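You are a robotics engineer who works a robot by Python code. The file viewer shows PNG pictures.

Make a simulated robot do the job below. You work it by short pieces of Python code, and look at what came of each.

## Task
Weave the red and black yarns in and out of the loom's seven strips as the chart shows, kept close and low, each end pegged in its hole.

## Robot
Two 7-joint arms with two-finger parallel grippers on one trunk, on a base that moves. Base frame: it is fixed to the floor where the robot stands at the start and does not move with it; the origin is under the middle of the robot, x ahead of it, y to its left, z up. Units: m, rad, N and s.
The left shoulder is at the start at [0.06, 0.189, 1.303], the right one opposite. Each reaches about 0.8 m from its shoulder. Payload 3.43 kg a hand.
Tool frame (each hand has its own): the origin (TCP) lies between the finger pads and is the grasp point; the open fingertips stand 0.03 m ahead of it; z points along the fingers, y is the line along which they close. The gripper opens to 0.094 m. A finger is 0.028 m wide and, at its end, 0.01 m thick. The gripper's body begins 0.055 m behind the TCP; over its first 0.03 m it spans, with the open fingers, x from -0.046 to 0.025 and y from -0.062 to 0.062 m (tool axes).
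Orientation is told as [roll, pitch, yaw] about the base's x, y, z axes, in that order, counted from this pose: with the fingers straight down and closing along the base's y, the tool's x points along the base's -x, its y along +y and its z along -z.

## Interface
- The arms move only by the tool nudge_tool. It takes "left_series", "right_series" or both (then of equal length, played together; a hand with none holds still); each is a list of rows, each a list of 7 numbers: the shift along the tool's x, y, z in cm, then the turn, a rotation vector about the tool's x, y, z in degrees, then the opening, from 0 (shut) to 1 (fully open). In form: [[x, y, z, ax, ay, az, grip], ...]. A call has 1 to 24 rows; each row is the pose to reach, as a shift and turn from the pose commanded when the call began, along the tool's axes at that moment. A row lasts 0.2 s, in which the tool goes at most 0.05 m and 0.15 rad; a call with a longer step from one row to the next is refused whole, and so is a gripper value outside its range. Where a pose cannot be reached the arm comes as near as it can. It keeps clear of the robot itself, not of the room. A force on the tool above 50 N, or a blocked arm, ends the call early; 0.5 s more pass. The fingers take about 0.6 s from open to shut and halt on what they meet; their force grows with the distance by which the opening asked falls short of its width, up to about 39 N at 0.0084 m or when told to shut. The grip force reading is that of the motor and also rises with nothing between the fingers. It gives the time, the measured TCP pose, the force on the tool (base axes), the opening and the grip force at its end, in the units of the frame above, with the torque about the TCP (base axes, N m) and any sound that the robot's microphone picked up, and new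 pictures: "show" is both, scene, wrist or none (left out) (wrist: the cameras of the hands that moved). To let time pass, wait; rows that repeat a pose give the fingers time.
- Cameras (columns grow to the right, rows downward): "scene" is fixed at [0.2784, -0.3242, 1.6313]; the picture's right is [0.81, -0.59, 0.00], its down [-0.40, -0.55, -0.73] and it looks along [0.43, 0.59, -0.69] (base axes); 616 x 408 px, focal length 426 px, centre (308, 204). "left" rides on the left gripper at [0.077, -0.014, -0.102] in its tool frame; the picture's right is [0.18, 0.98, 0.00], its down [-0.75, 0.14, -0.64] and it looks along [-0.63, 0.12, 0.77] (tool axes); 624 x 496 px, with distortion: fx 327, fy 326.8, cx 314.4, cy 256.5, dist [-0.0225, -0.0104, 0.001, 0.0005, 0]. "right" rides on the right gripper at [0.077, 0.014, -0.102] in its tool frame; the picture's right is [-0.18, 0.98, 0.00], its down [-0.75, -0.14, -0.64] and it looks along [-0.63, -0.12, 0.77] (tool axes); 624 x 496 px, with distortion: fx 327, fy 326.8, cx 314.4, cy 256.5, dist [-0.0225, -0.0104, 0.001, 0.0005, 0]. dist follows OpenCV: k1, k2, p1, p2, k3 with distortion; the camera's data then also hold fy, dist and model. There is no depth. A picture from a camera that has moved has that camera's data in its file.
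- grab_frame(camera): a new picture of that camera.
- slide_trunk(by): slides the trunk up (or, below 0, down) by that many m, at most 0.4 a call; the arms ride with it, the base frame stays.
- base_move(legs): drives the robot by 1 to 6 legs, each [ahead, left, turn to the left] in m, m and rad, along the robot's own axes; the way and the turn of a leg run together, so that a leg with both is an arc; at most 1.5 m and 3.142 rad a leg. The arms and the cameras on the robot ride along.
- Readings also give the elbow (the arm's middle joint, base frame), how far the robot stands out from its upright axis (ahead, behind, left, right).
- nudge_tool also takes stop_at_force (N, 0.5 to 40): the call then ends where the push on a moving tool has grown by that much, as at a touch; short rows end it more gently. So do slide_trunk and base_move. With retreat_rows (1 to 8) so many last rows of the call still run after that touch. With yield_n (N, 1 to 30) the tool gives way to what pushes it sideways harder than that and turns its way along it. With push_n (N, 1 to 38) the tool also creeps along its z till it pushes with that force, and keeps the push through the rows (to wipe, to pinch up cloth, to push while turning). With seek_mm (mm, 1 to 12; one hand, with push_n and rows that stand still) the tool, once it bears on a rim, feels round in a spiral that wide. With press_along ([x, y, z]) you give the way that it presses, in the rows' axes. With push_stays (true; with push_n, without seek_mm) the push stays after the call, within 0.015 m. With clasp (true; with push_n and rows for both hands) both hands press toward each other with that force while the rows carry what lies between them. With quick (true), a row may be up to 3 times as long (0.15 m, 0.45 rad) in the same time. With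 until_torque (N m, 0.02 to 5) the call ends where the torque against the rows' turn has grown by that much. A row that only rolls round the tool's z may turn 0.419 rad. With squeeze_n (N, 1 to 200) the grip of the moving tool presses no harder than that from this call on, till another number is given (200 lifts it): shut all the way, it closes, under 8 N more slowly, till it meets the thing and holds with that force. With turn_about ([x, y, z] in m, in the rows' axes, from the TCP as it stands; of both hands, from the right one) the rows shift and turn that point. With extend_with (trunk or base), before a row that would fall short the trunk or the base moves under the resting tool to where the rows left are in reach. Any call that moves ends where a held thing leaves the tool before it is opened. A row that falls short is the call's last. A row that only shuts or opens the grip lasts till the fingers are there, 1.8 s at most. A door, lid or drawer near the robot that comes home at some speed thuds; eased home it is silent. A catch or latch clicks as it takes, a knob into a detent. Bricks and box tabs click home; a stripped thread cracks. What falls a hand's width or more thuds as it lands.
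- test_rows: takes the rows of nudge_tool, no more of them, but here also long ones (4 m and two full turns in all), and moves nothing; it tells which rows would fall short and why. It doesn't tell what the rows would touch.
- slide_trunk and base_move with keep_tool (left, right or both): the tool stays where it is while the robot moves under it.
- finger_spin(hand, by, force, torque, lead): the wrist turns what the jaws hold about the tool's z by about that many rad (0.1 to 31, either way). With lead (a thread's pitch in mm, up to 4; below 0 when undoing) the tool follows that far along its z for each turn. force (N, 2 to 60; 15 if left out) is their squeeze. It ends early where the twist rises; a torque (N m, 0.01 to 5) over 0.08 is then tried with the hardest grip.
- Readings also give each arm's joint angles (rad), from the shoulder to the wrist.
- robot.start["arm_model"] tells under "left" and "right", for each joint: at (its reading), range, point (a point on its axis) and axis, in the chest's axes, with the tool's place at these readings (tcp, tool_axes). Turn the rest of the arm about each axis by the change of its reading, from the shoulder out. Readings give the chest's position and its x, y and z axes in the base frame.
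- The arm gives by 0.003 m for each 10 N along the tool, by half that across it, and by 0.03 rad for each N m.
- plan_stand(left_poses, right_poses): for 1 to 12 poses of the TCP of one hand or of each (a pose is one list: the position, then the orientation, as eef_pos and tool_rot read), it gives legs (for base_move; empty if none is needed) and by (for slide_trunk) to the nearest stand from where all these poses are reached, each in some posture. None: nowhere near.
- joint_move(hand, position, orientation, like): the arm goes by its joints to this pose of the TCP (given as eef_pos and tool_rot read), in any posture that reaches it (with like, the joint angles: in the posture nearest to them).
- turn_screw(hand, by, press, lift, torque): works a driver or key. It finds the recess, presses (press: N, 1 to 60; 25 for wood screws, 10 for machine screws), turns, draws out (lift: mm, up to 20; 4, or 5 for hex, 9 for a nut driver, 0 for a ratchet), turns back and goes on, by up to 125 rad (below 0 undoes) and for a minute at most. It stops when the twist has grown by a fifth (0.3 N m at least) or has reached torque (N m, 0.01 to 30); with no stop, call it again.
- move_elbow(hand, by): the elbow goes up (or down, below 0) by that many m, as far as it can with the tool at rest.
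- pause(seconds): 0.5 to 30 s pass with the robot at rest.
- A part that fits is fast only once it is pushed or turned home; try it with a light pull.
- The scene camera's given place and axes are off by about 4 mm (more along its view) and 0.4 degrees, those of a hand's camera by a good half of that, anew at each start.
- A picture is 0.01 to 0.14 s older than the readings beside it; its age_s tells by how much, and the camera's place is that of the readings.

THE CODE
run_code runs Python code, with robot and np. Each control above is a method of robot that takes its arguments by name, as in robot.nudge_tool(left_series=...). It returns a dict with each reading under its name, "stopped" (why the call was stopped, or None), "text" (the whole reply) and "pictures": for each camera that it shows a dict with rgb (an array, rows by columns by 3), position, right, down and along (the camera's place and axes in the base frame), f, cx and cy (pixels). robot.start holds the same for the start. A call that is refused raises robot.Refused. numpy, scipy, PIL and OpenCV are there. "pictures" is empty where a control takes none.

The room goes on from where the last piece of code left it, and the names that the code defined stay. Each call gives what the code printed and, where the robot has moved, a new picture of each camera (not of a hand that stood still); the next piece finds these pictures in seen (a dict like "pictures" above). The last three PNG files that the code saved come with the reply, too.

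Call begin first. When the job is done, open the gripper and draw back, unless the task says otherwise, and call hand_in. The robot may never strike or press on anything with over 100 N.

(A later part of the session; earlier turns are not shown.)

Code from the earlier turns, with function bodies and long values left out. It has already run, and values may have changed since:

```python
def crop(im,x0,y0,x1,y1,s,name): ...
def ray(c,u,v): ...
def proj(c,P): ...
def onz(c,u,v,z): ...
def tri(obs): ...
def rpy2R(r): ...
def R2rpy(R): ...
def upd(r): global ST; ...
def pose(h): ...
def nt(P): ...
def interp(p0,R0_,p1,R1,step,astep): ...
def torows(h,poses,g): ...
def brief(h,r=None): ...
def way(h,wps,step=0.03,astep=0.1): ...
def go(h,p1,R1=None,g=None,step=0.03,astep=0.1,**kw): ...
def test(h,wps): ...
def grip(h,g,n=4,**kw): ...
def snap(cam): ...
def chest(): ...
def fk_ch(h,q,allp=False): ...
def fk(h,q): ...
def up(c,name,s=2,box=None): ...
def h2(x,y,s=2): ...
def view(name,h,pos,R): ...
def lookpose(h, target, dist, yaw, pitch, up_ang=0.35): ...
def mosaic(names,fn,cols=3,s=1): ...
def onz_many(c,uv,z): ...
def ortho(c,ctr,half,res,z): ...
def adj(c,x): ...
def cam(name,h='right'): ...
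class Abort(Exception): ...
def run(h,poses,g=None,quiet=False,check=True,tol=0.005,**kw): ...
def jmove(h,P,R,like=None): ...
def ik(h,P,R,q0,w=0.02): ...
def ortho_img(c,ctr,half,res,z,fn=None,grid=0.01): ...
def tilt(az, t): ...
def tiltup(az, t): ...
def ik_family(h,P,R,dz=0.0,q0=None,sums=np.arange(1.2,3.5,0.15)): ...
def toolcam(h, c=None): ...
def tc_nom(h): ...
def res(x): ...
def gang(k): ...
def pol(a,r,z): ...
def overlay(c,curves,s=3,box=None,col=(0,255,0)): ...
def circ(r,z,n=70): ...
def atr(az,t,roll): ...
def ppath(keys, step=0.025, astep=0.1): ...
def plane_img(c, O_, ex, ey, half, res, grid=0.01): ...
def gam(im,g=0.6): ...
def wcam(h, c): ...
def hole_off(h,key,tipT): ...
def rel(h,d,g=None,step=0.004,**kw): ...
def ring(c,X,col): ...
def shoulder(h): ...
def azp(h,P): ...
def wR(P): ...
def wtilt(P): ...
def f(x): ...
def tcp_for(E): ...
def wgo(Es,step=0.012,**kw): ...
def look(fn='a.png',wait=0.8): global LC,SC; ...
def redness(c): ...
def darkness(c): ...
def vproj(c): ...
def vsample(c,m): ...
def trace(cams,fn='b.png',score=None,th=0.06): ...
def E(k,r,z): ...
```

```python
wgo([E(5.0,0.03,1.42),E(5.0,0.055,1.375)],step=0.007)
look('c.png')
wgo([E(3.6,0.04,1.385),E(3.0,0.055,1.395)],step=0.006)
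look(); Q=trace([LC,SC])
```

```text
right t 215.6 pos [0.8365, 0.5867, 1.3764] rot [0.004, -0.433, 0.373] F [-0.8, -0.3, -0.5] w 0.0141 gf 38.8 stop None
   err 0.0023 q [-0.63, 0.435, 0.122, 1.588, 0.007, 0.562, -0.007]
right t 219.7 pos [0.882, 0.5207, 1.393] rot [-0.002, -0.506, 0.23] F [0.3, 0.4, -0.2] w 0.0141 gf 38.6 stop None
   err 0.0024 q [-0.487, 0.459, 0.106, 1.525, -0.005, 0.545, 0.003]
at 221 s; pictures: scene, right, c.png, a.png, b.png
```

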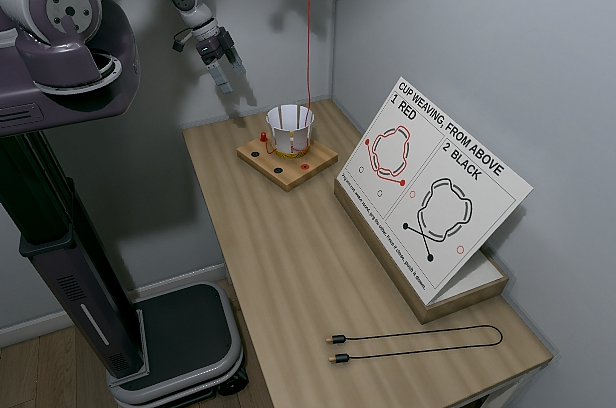

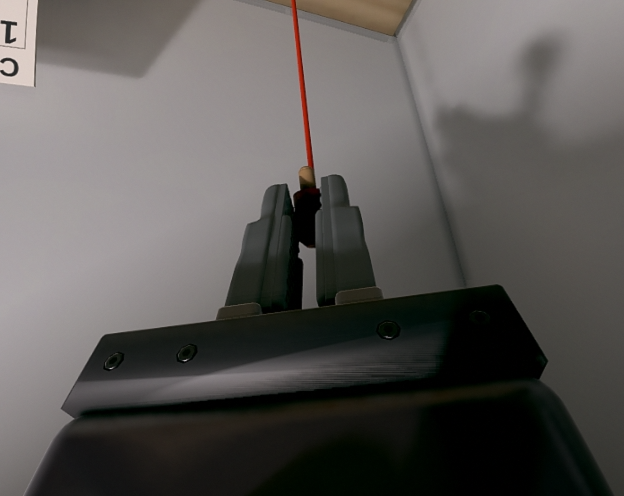

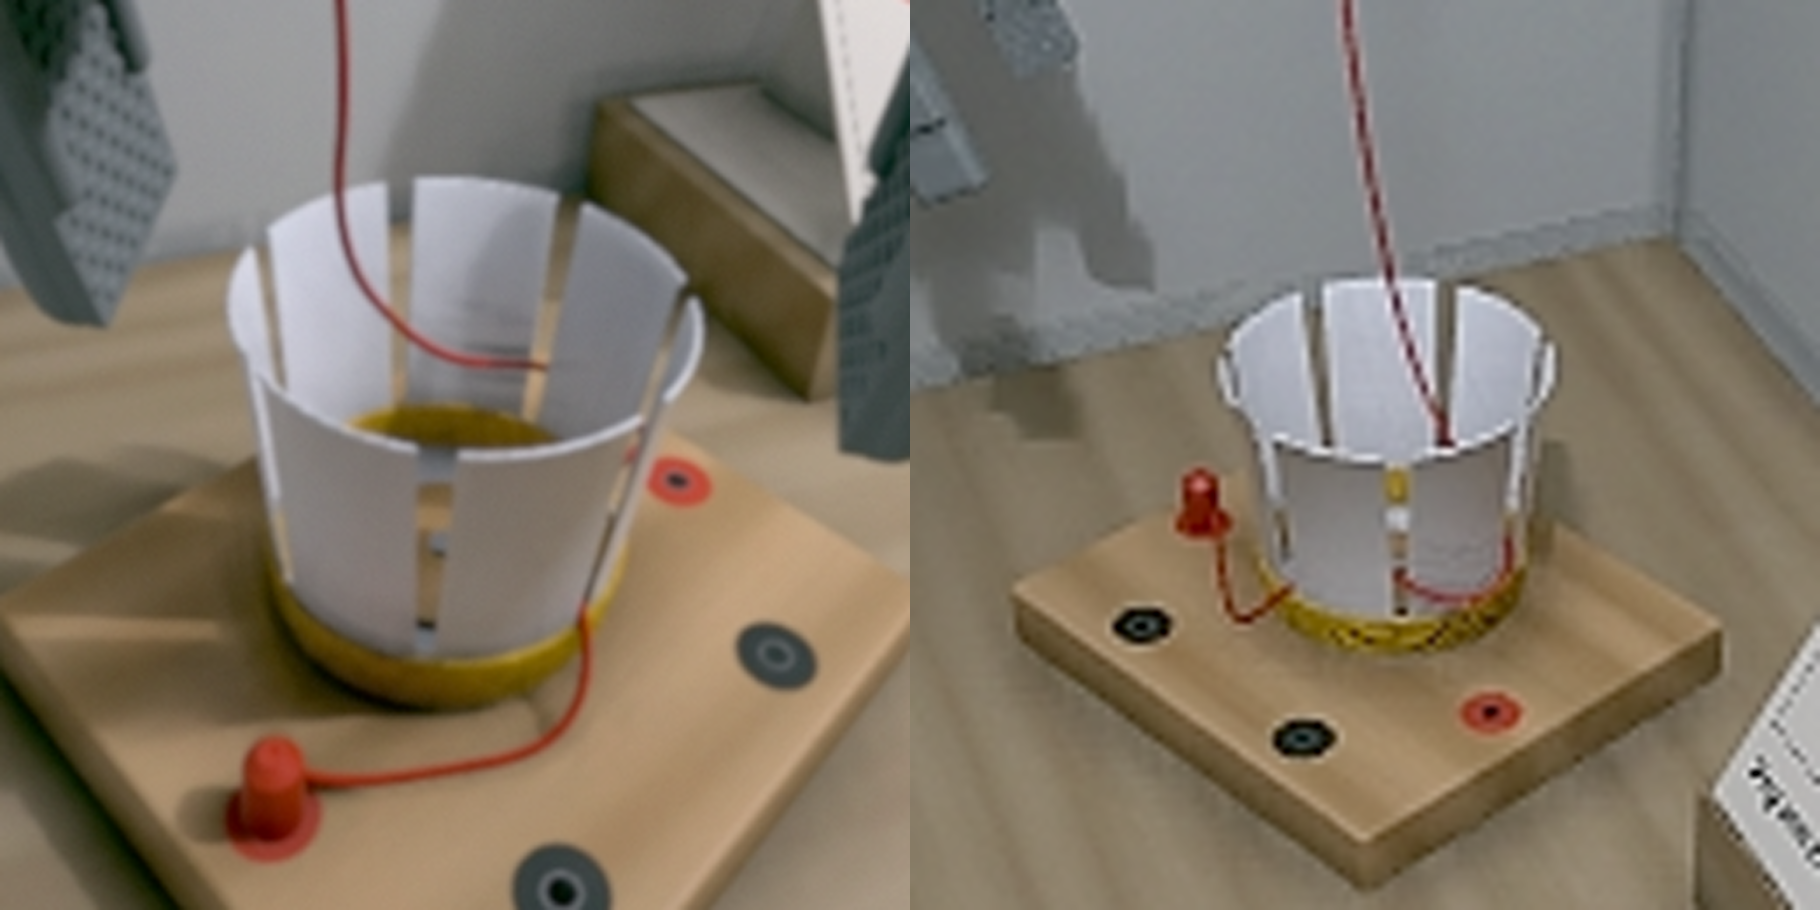

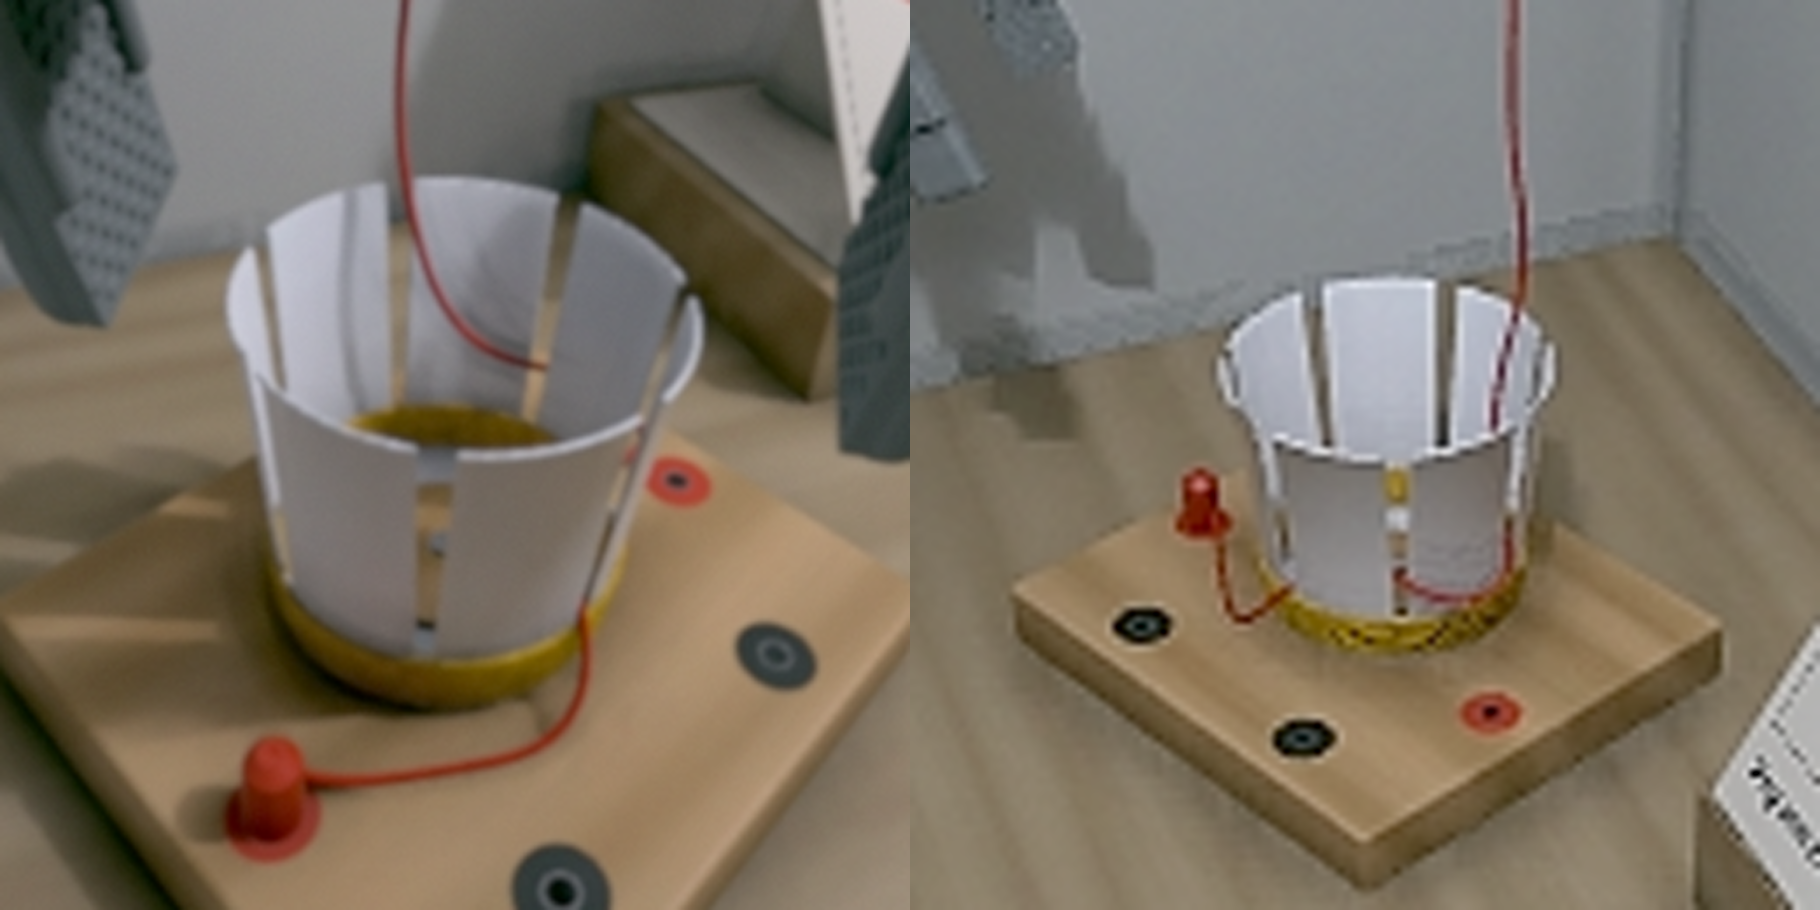

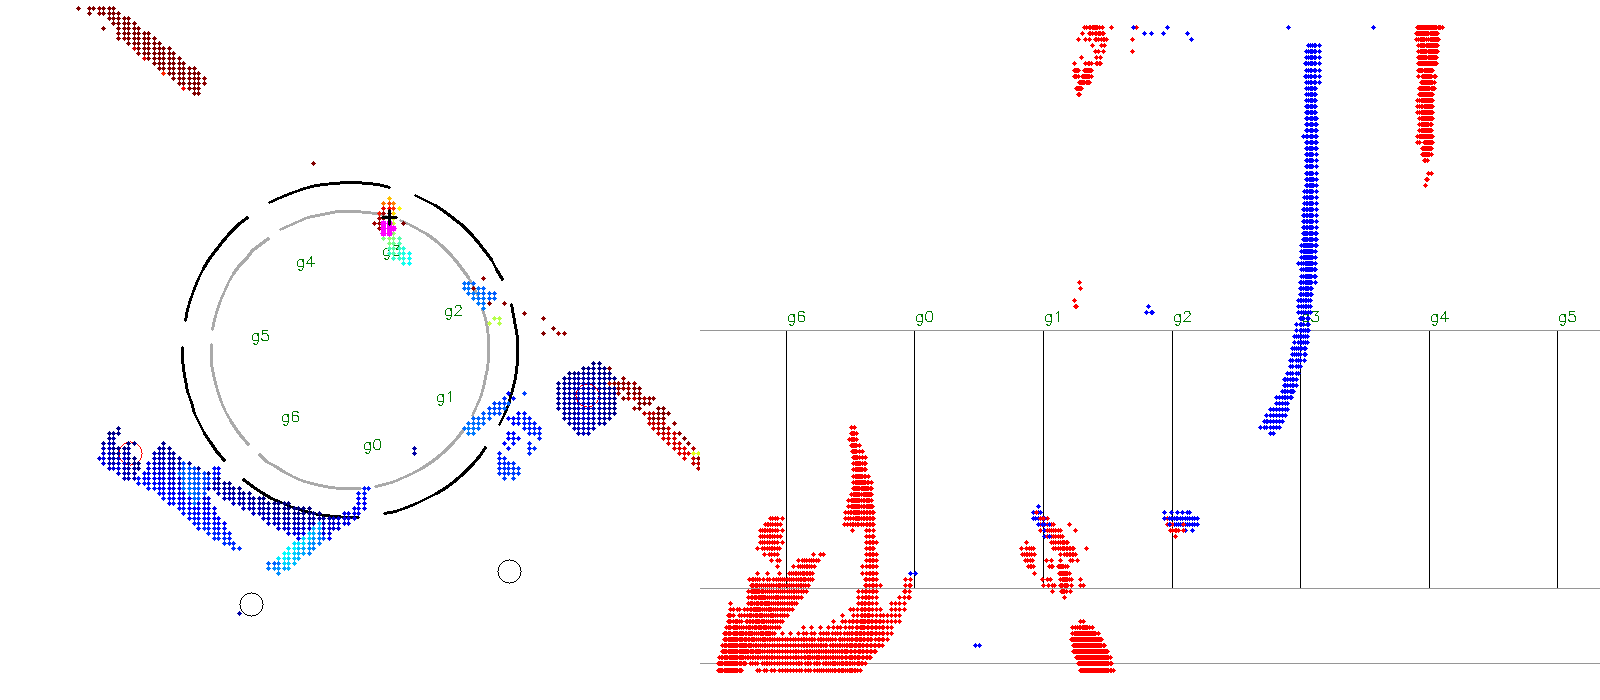

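```python
wgo([E(2.95,0.10,1.393),E(3.05,0.15,1.383)],step=0.006)
look('c.png')
```

```text
right t 224.4 pos [0.9755, 0.4961, 1.3857] rot [0.001, -0.663, 0.161] F [0.9, -0.3, -0.1] w 0.0141 gf 39.2 stop None
   err 0.0036 q [-0.414, 0.696, 0.068, 1.246, 0.007, 0.466, -0.01]
at 225 s; pictures: scene, right, c.png
```

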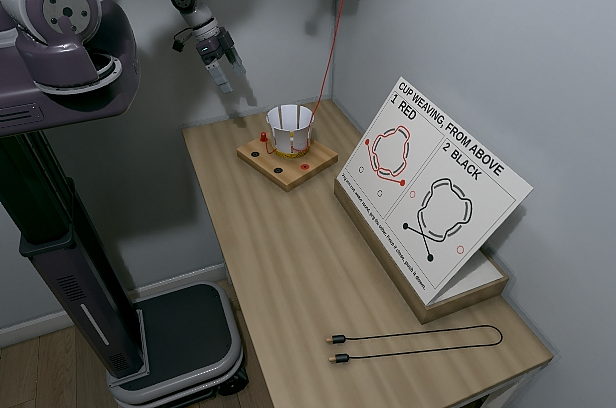

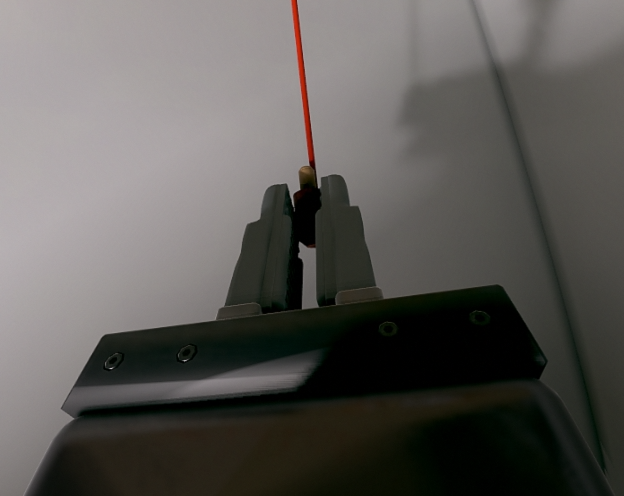

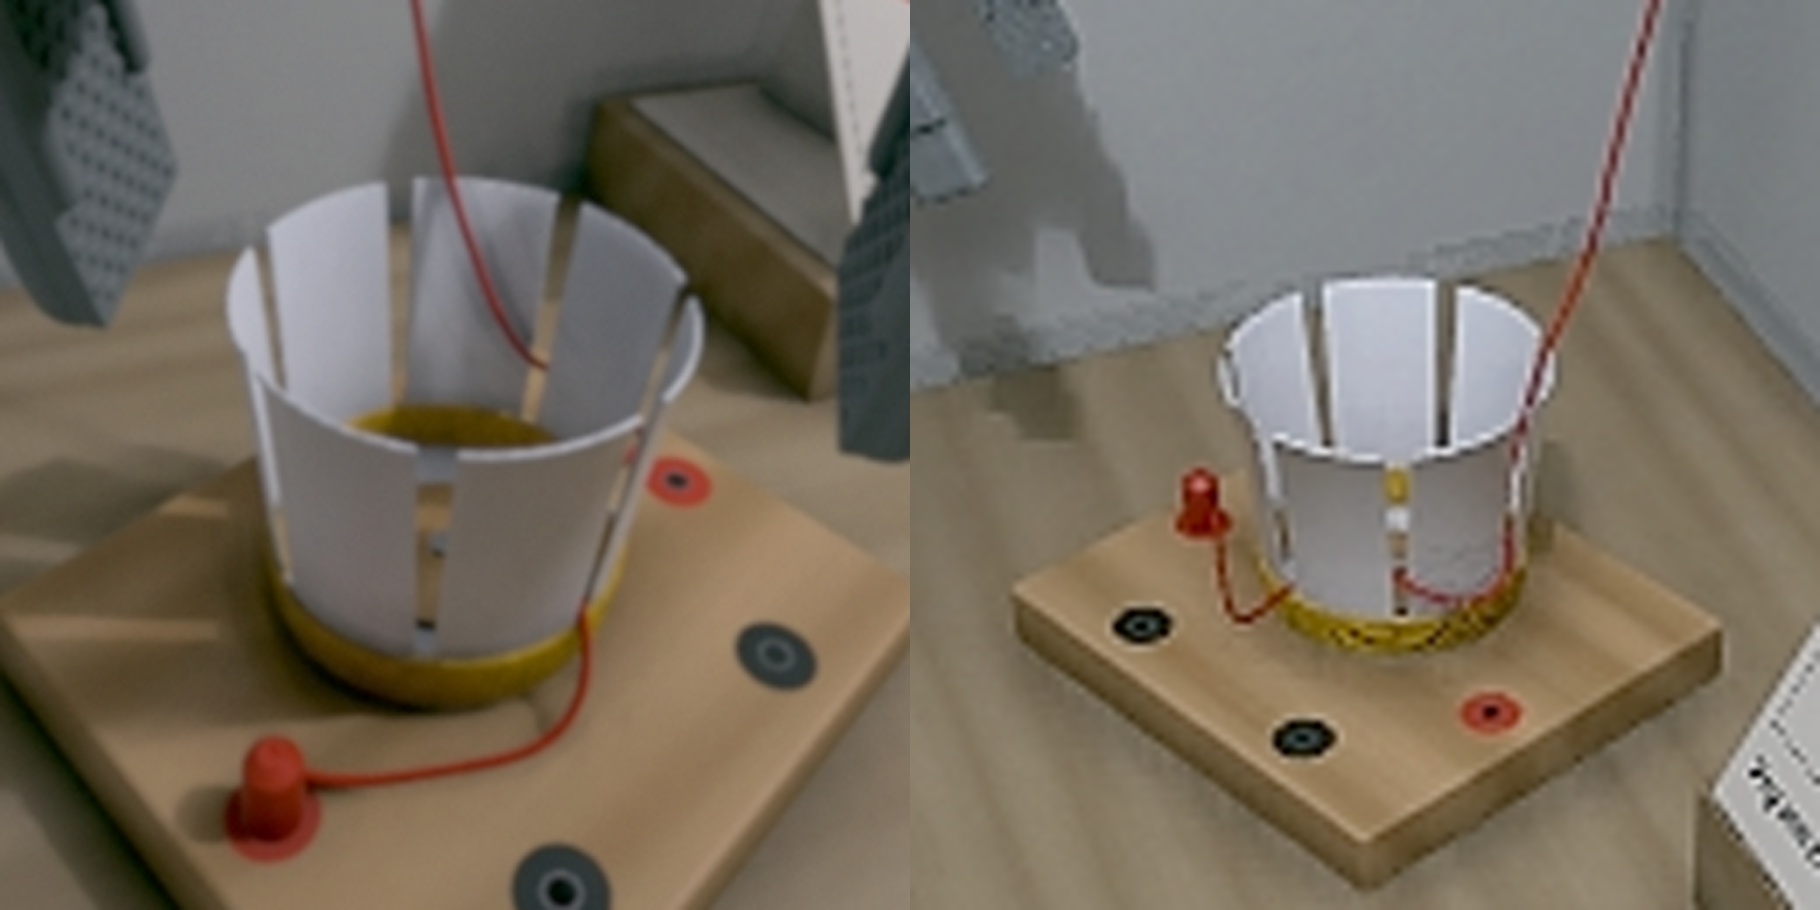

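```python
wgo([E(3.35,0.15,1.368)],step=0.006)
look('c.png')
```

```text
right t 227.3 pos [0.9785, 0.5363, 1.3664] rot [0.002, -0.686, 0.211] F [-0.1, -0.1, -0.8] w 0.0141 gf 39.2 stop None
   err 0.0018 q [-0.478, 0.735, 0.087, 1.229, -0.012, 0.401, 0.017]
at 228 s; pictures: scene, right, c.png
```

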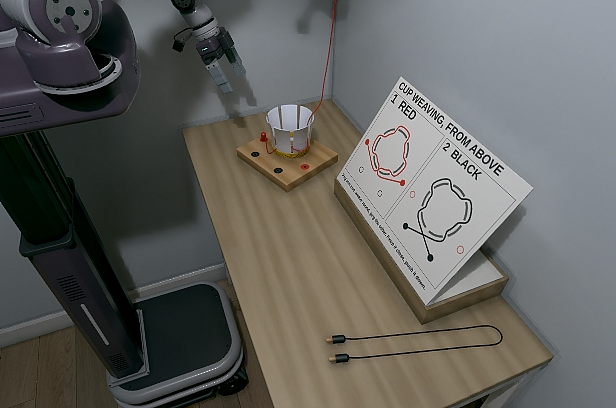

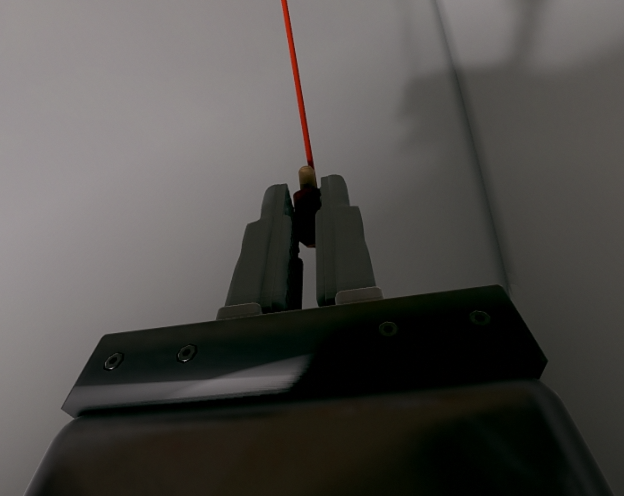

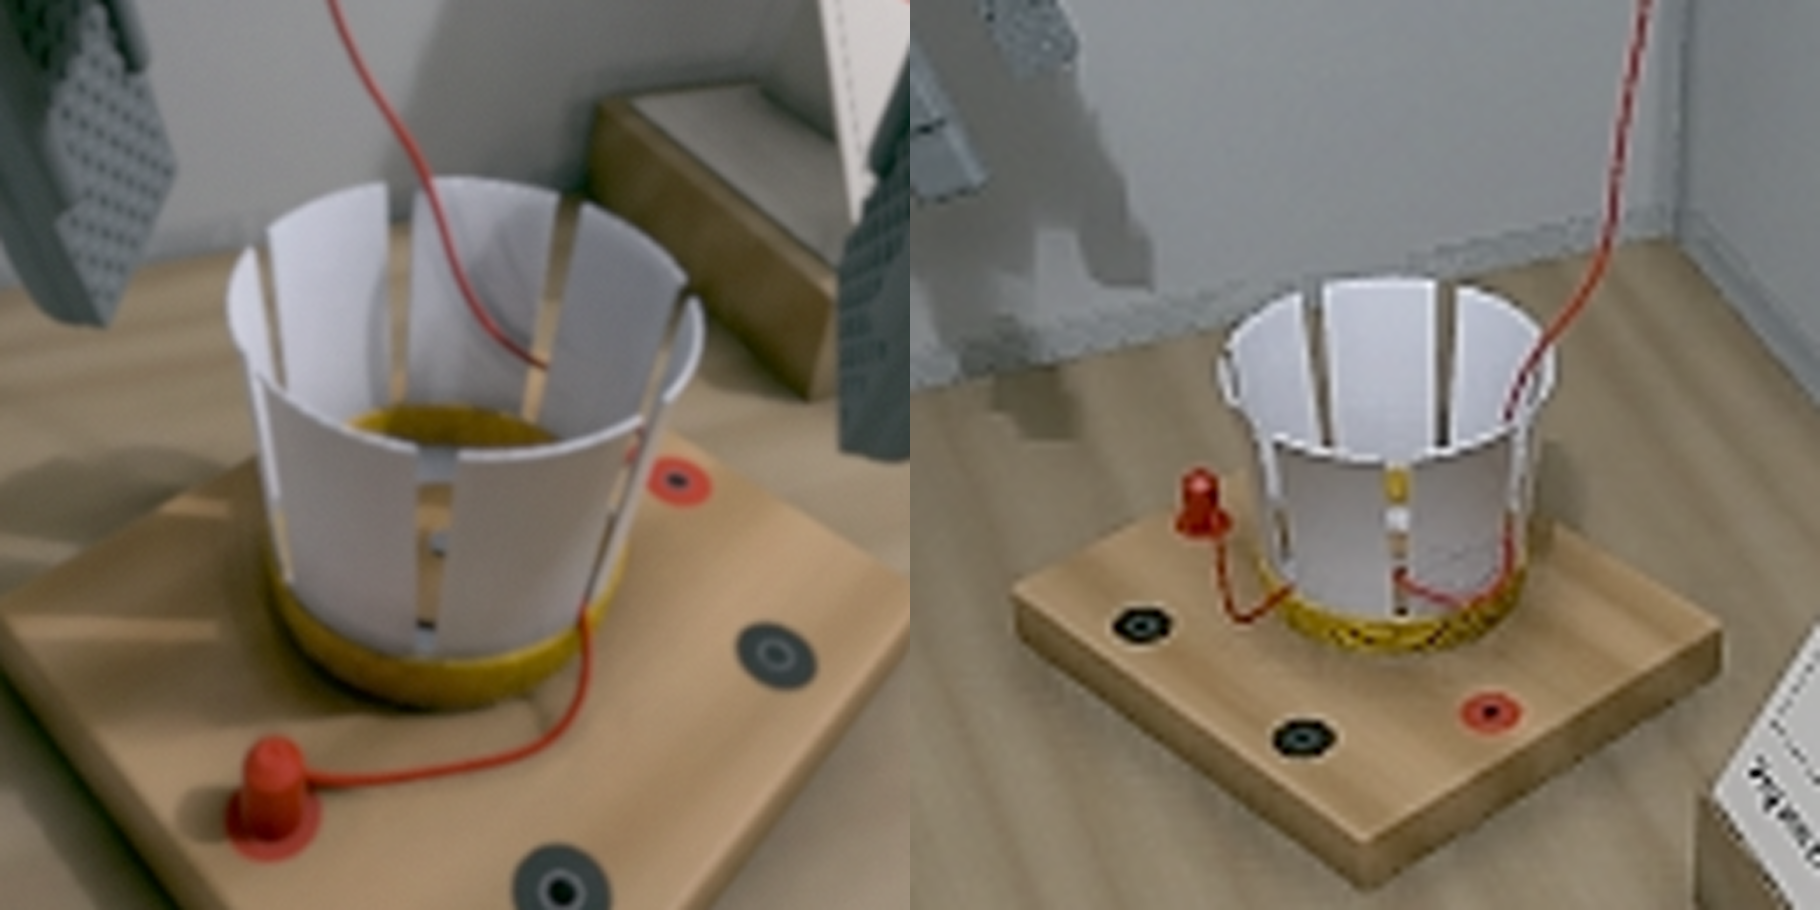

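```python
wgo([E(3.7,0.12,1.373)],step=0.006)
look('c.png')
```

```text
right t 230.3 pos [0.9436, 0.5719, 1.3734] rot [0.002, -0.624, 0.289] F [-0.2, -0.1, 0.0] w 0.0141 gf 38.7 stop None
   err 0.0005 q [-0.546, 0.665, 0.096, 1.295, 0.003, 0.461, -0.003]
at 231 s; pictures: scene, right, c.png
```

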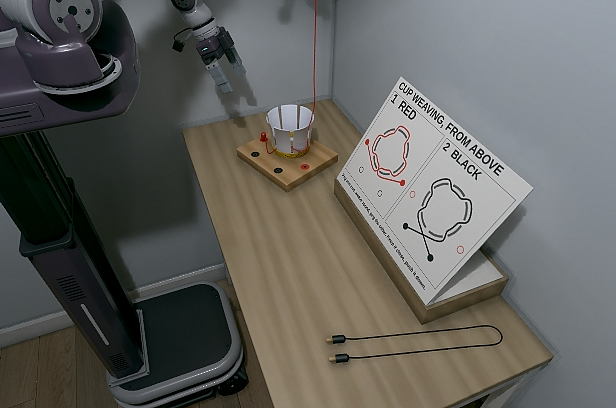

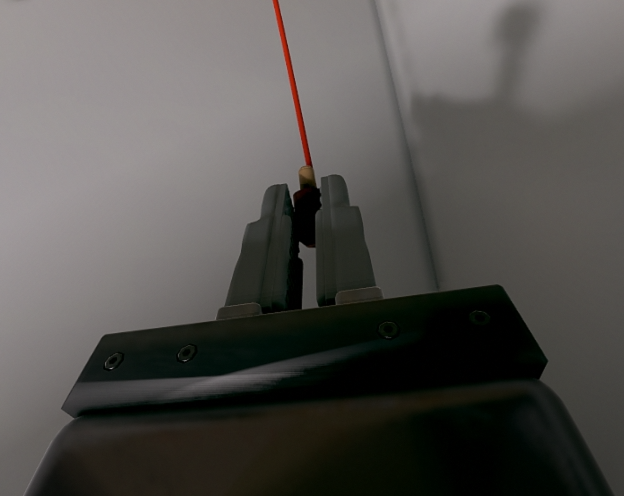

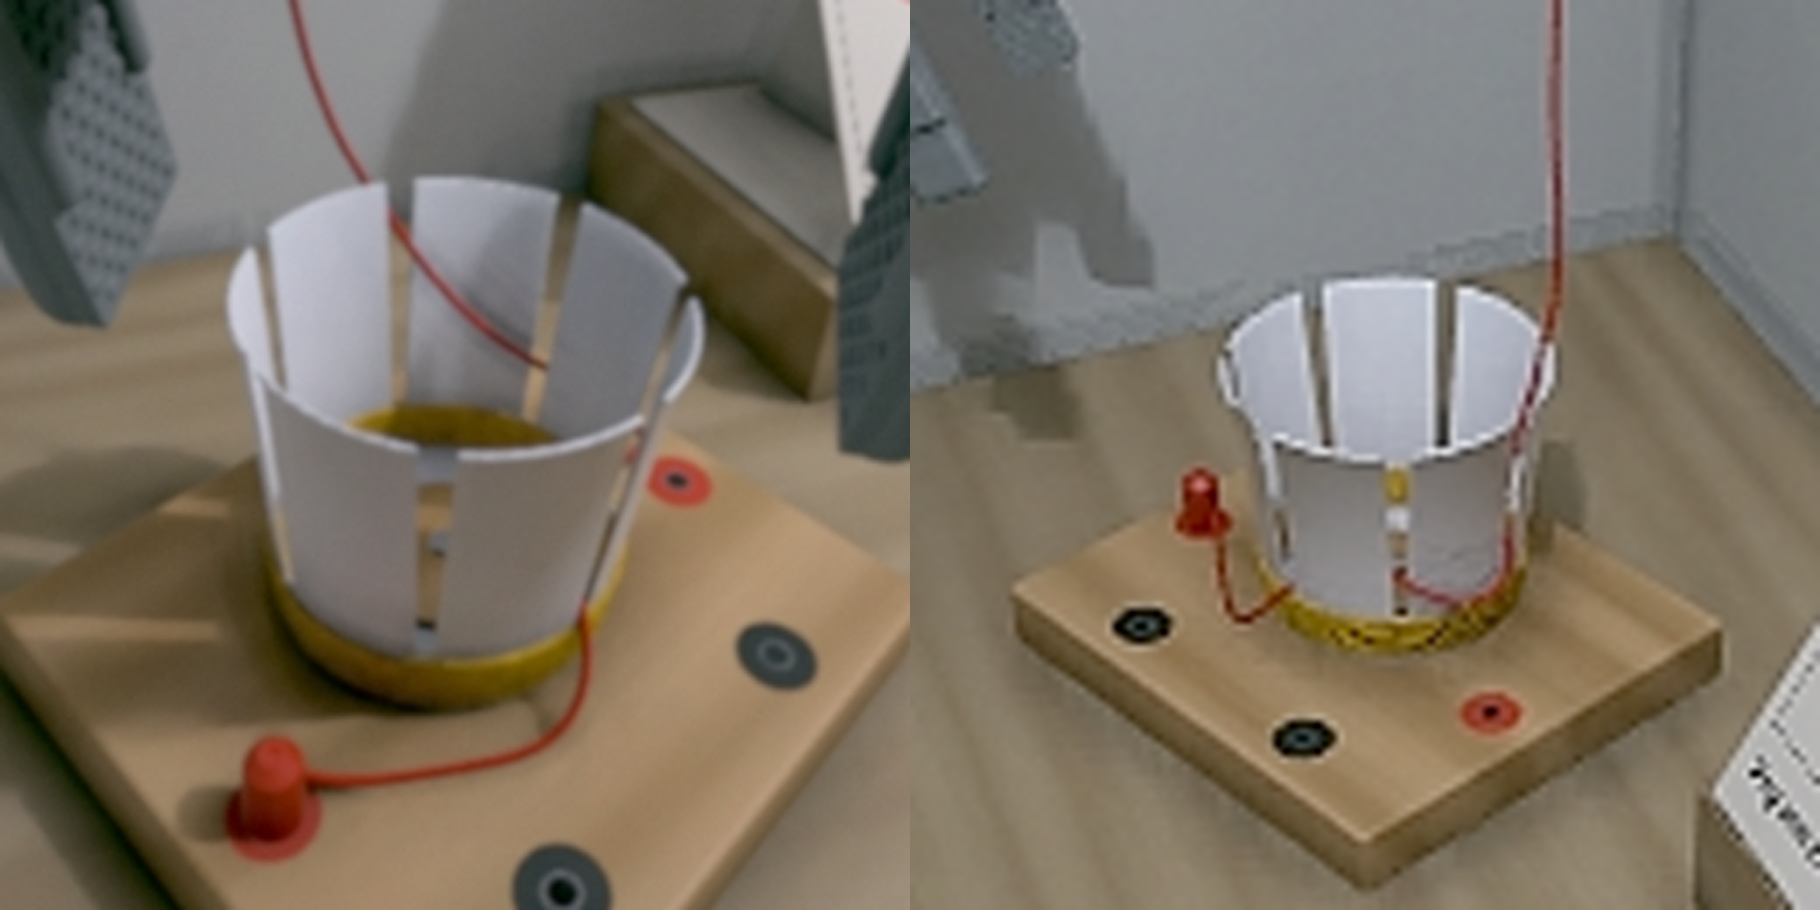

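```python
wgo([E(3.65,0.16,1.345),E(3.65,0.175,1.27)],step=0.01)
look('c.png')
wgo([E(3.9,0.14,1.30),E(4.1,0.10,1.325)],step=0.008)
look(); Q=trace([LC,SC])
```

```text
right t 234.2 pos [0.9989, 0.5823, 1.2697] rot [-0.009, -0.678, 0.286] F [0.3, -0.2, -0.3] w 0.0141 gf 39.0 stop None
   err 0.0012 q [-0.538, 0.983, 0.112, 1.054, -0.019, 0.312, 0.012]
right t 238.4 pos [0.9105, 0.5974, 1.3248] rot [0.006, -0.493, 0.34] F [-0.4, 0.7, -0.1] w 0.0141 gf 39.4 stop None
   err 0.0025 q [-0.602, 0.688, 0.143, 1.316, 0.005, 0.501, 0.0]
at 240 s; pictures: scene, right, c.png, a.png, b.png
```

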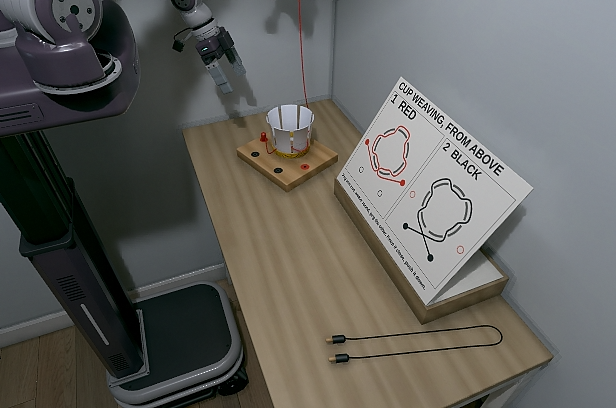

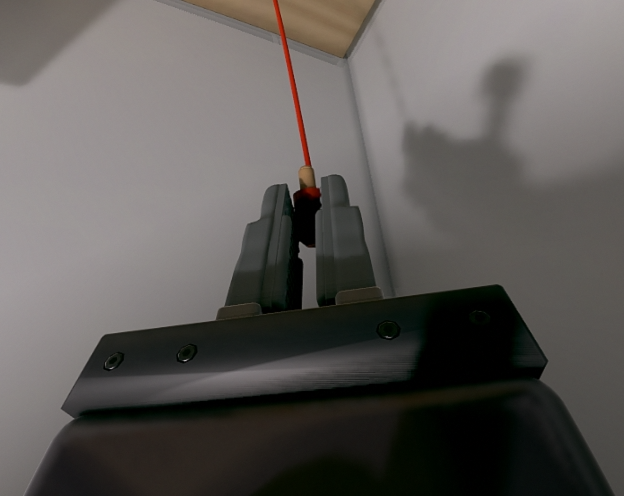

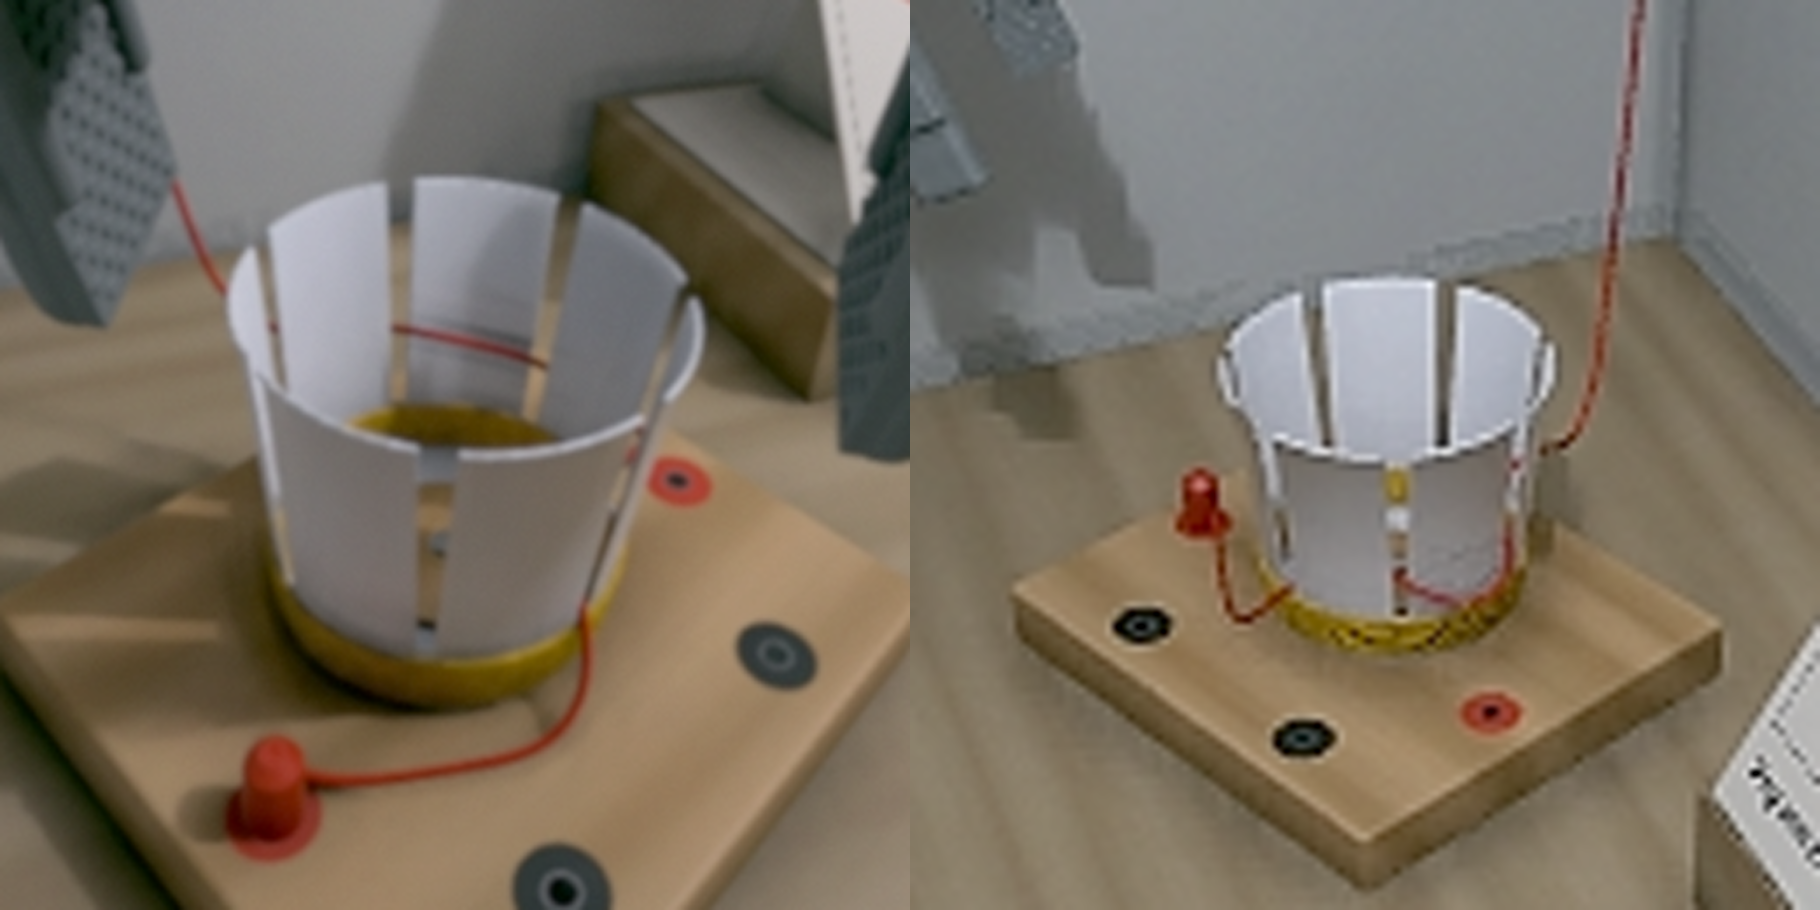

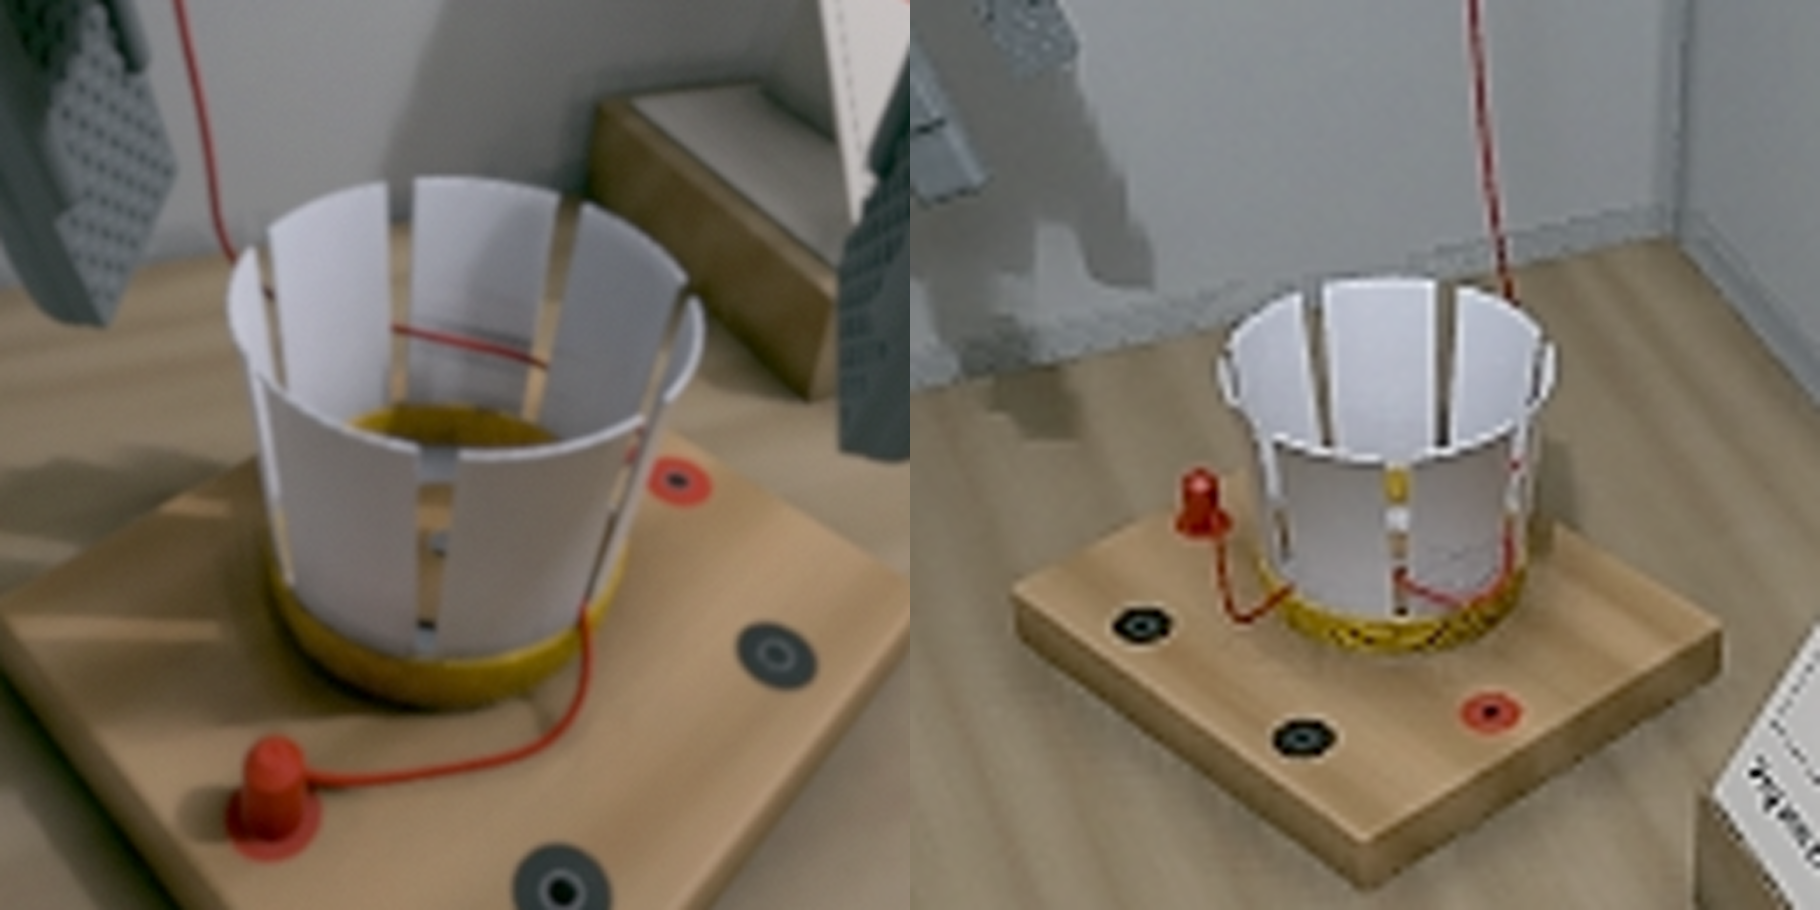

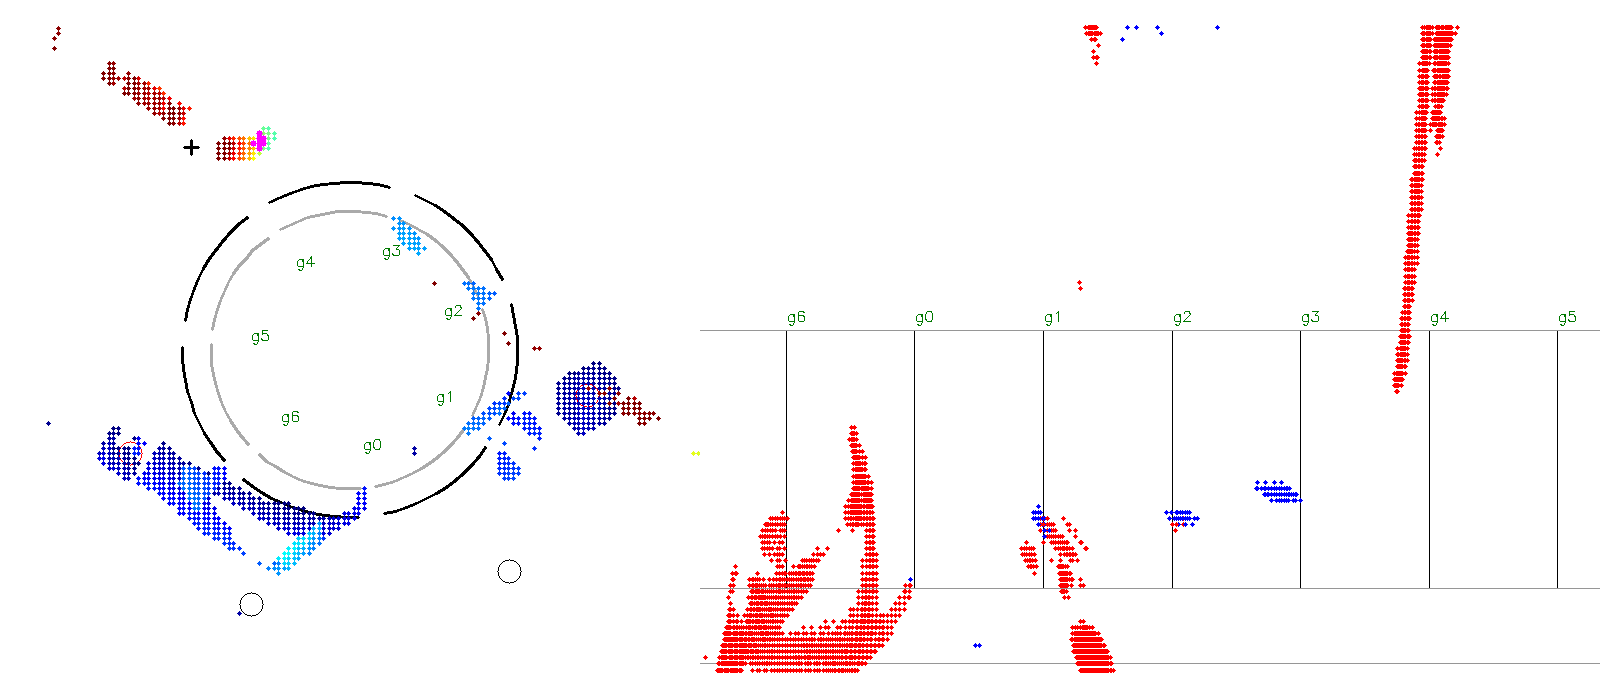

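```python
wgo([E(4.28,0.075,1.325),E(4.6,0.035,1.322)],step=0.005)
look(); Q=trace([LC,SC])
```

```text
right t 243.3 pos [0.8443, 0.5659, 1.3227] rot [-0.001, -0.324, 0.333] F [-0.4, 0.9, 0.2] w 0.0141 gf 38.5 stop None
   err 0.0011 q [-0.59, 0.527, 0.187, 1.51, -0.003, 0.592, 0.002]
at 244 s; pictures: scene, right, a.png, b.png
```

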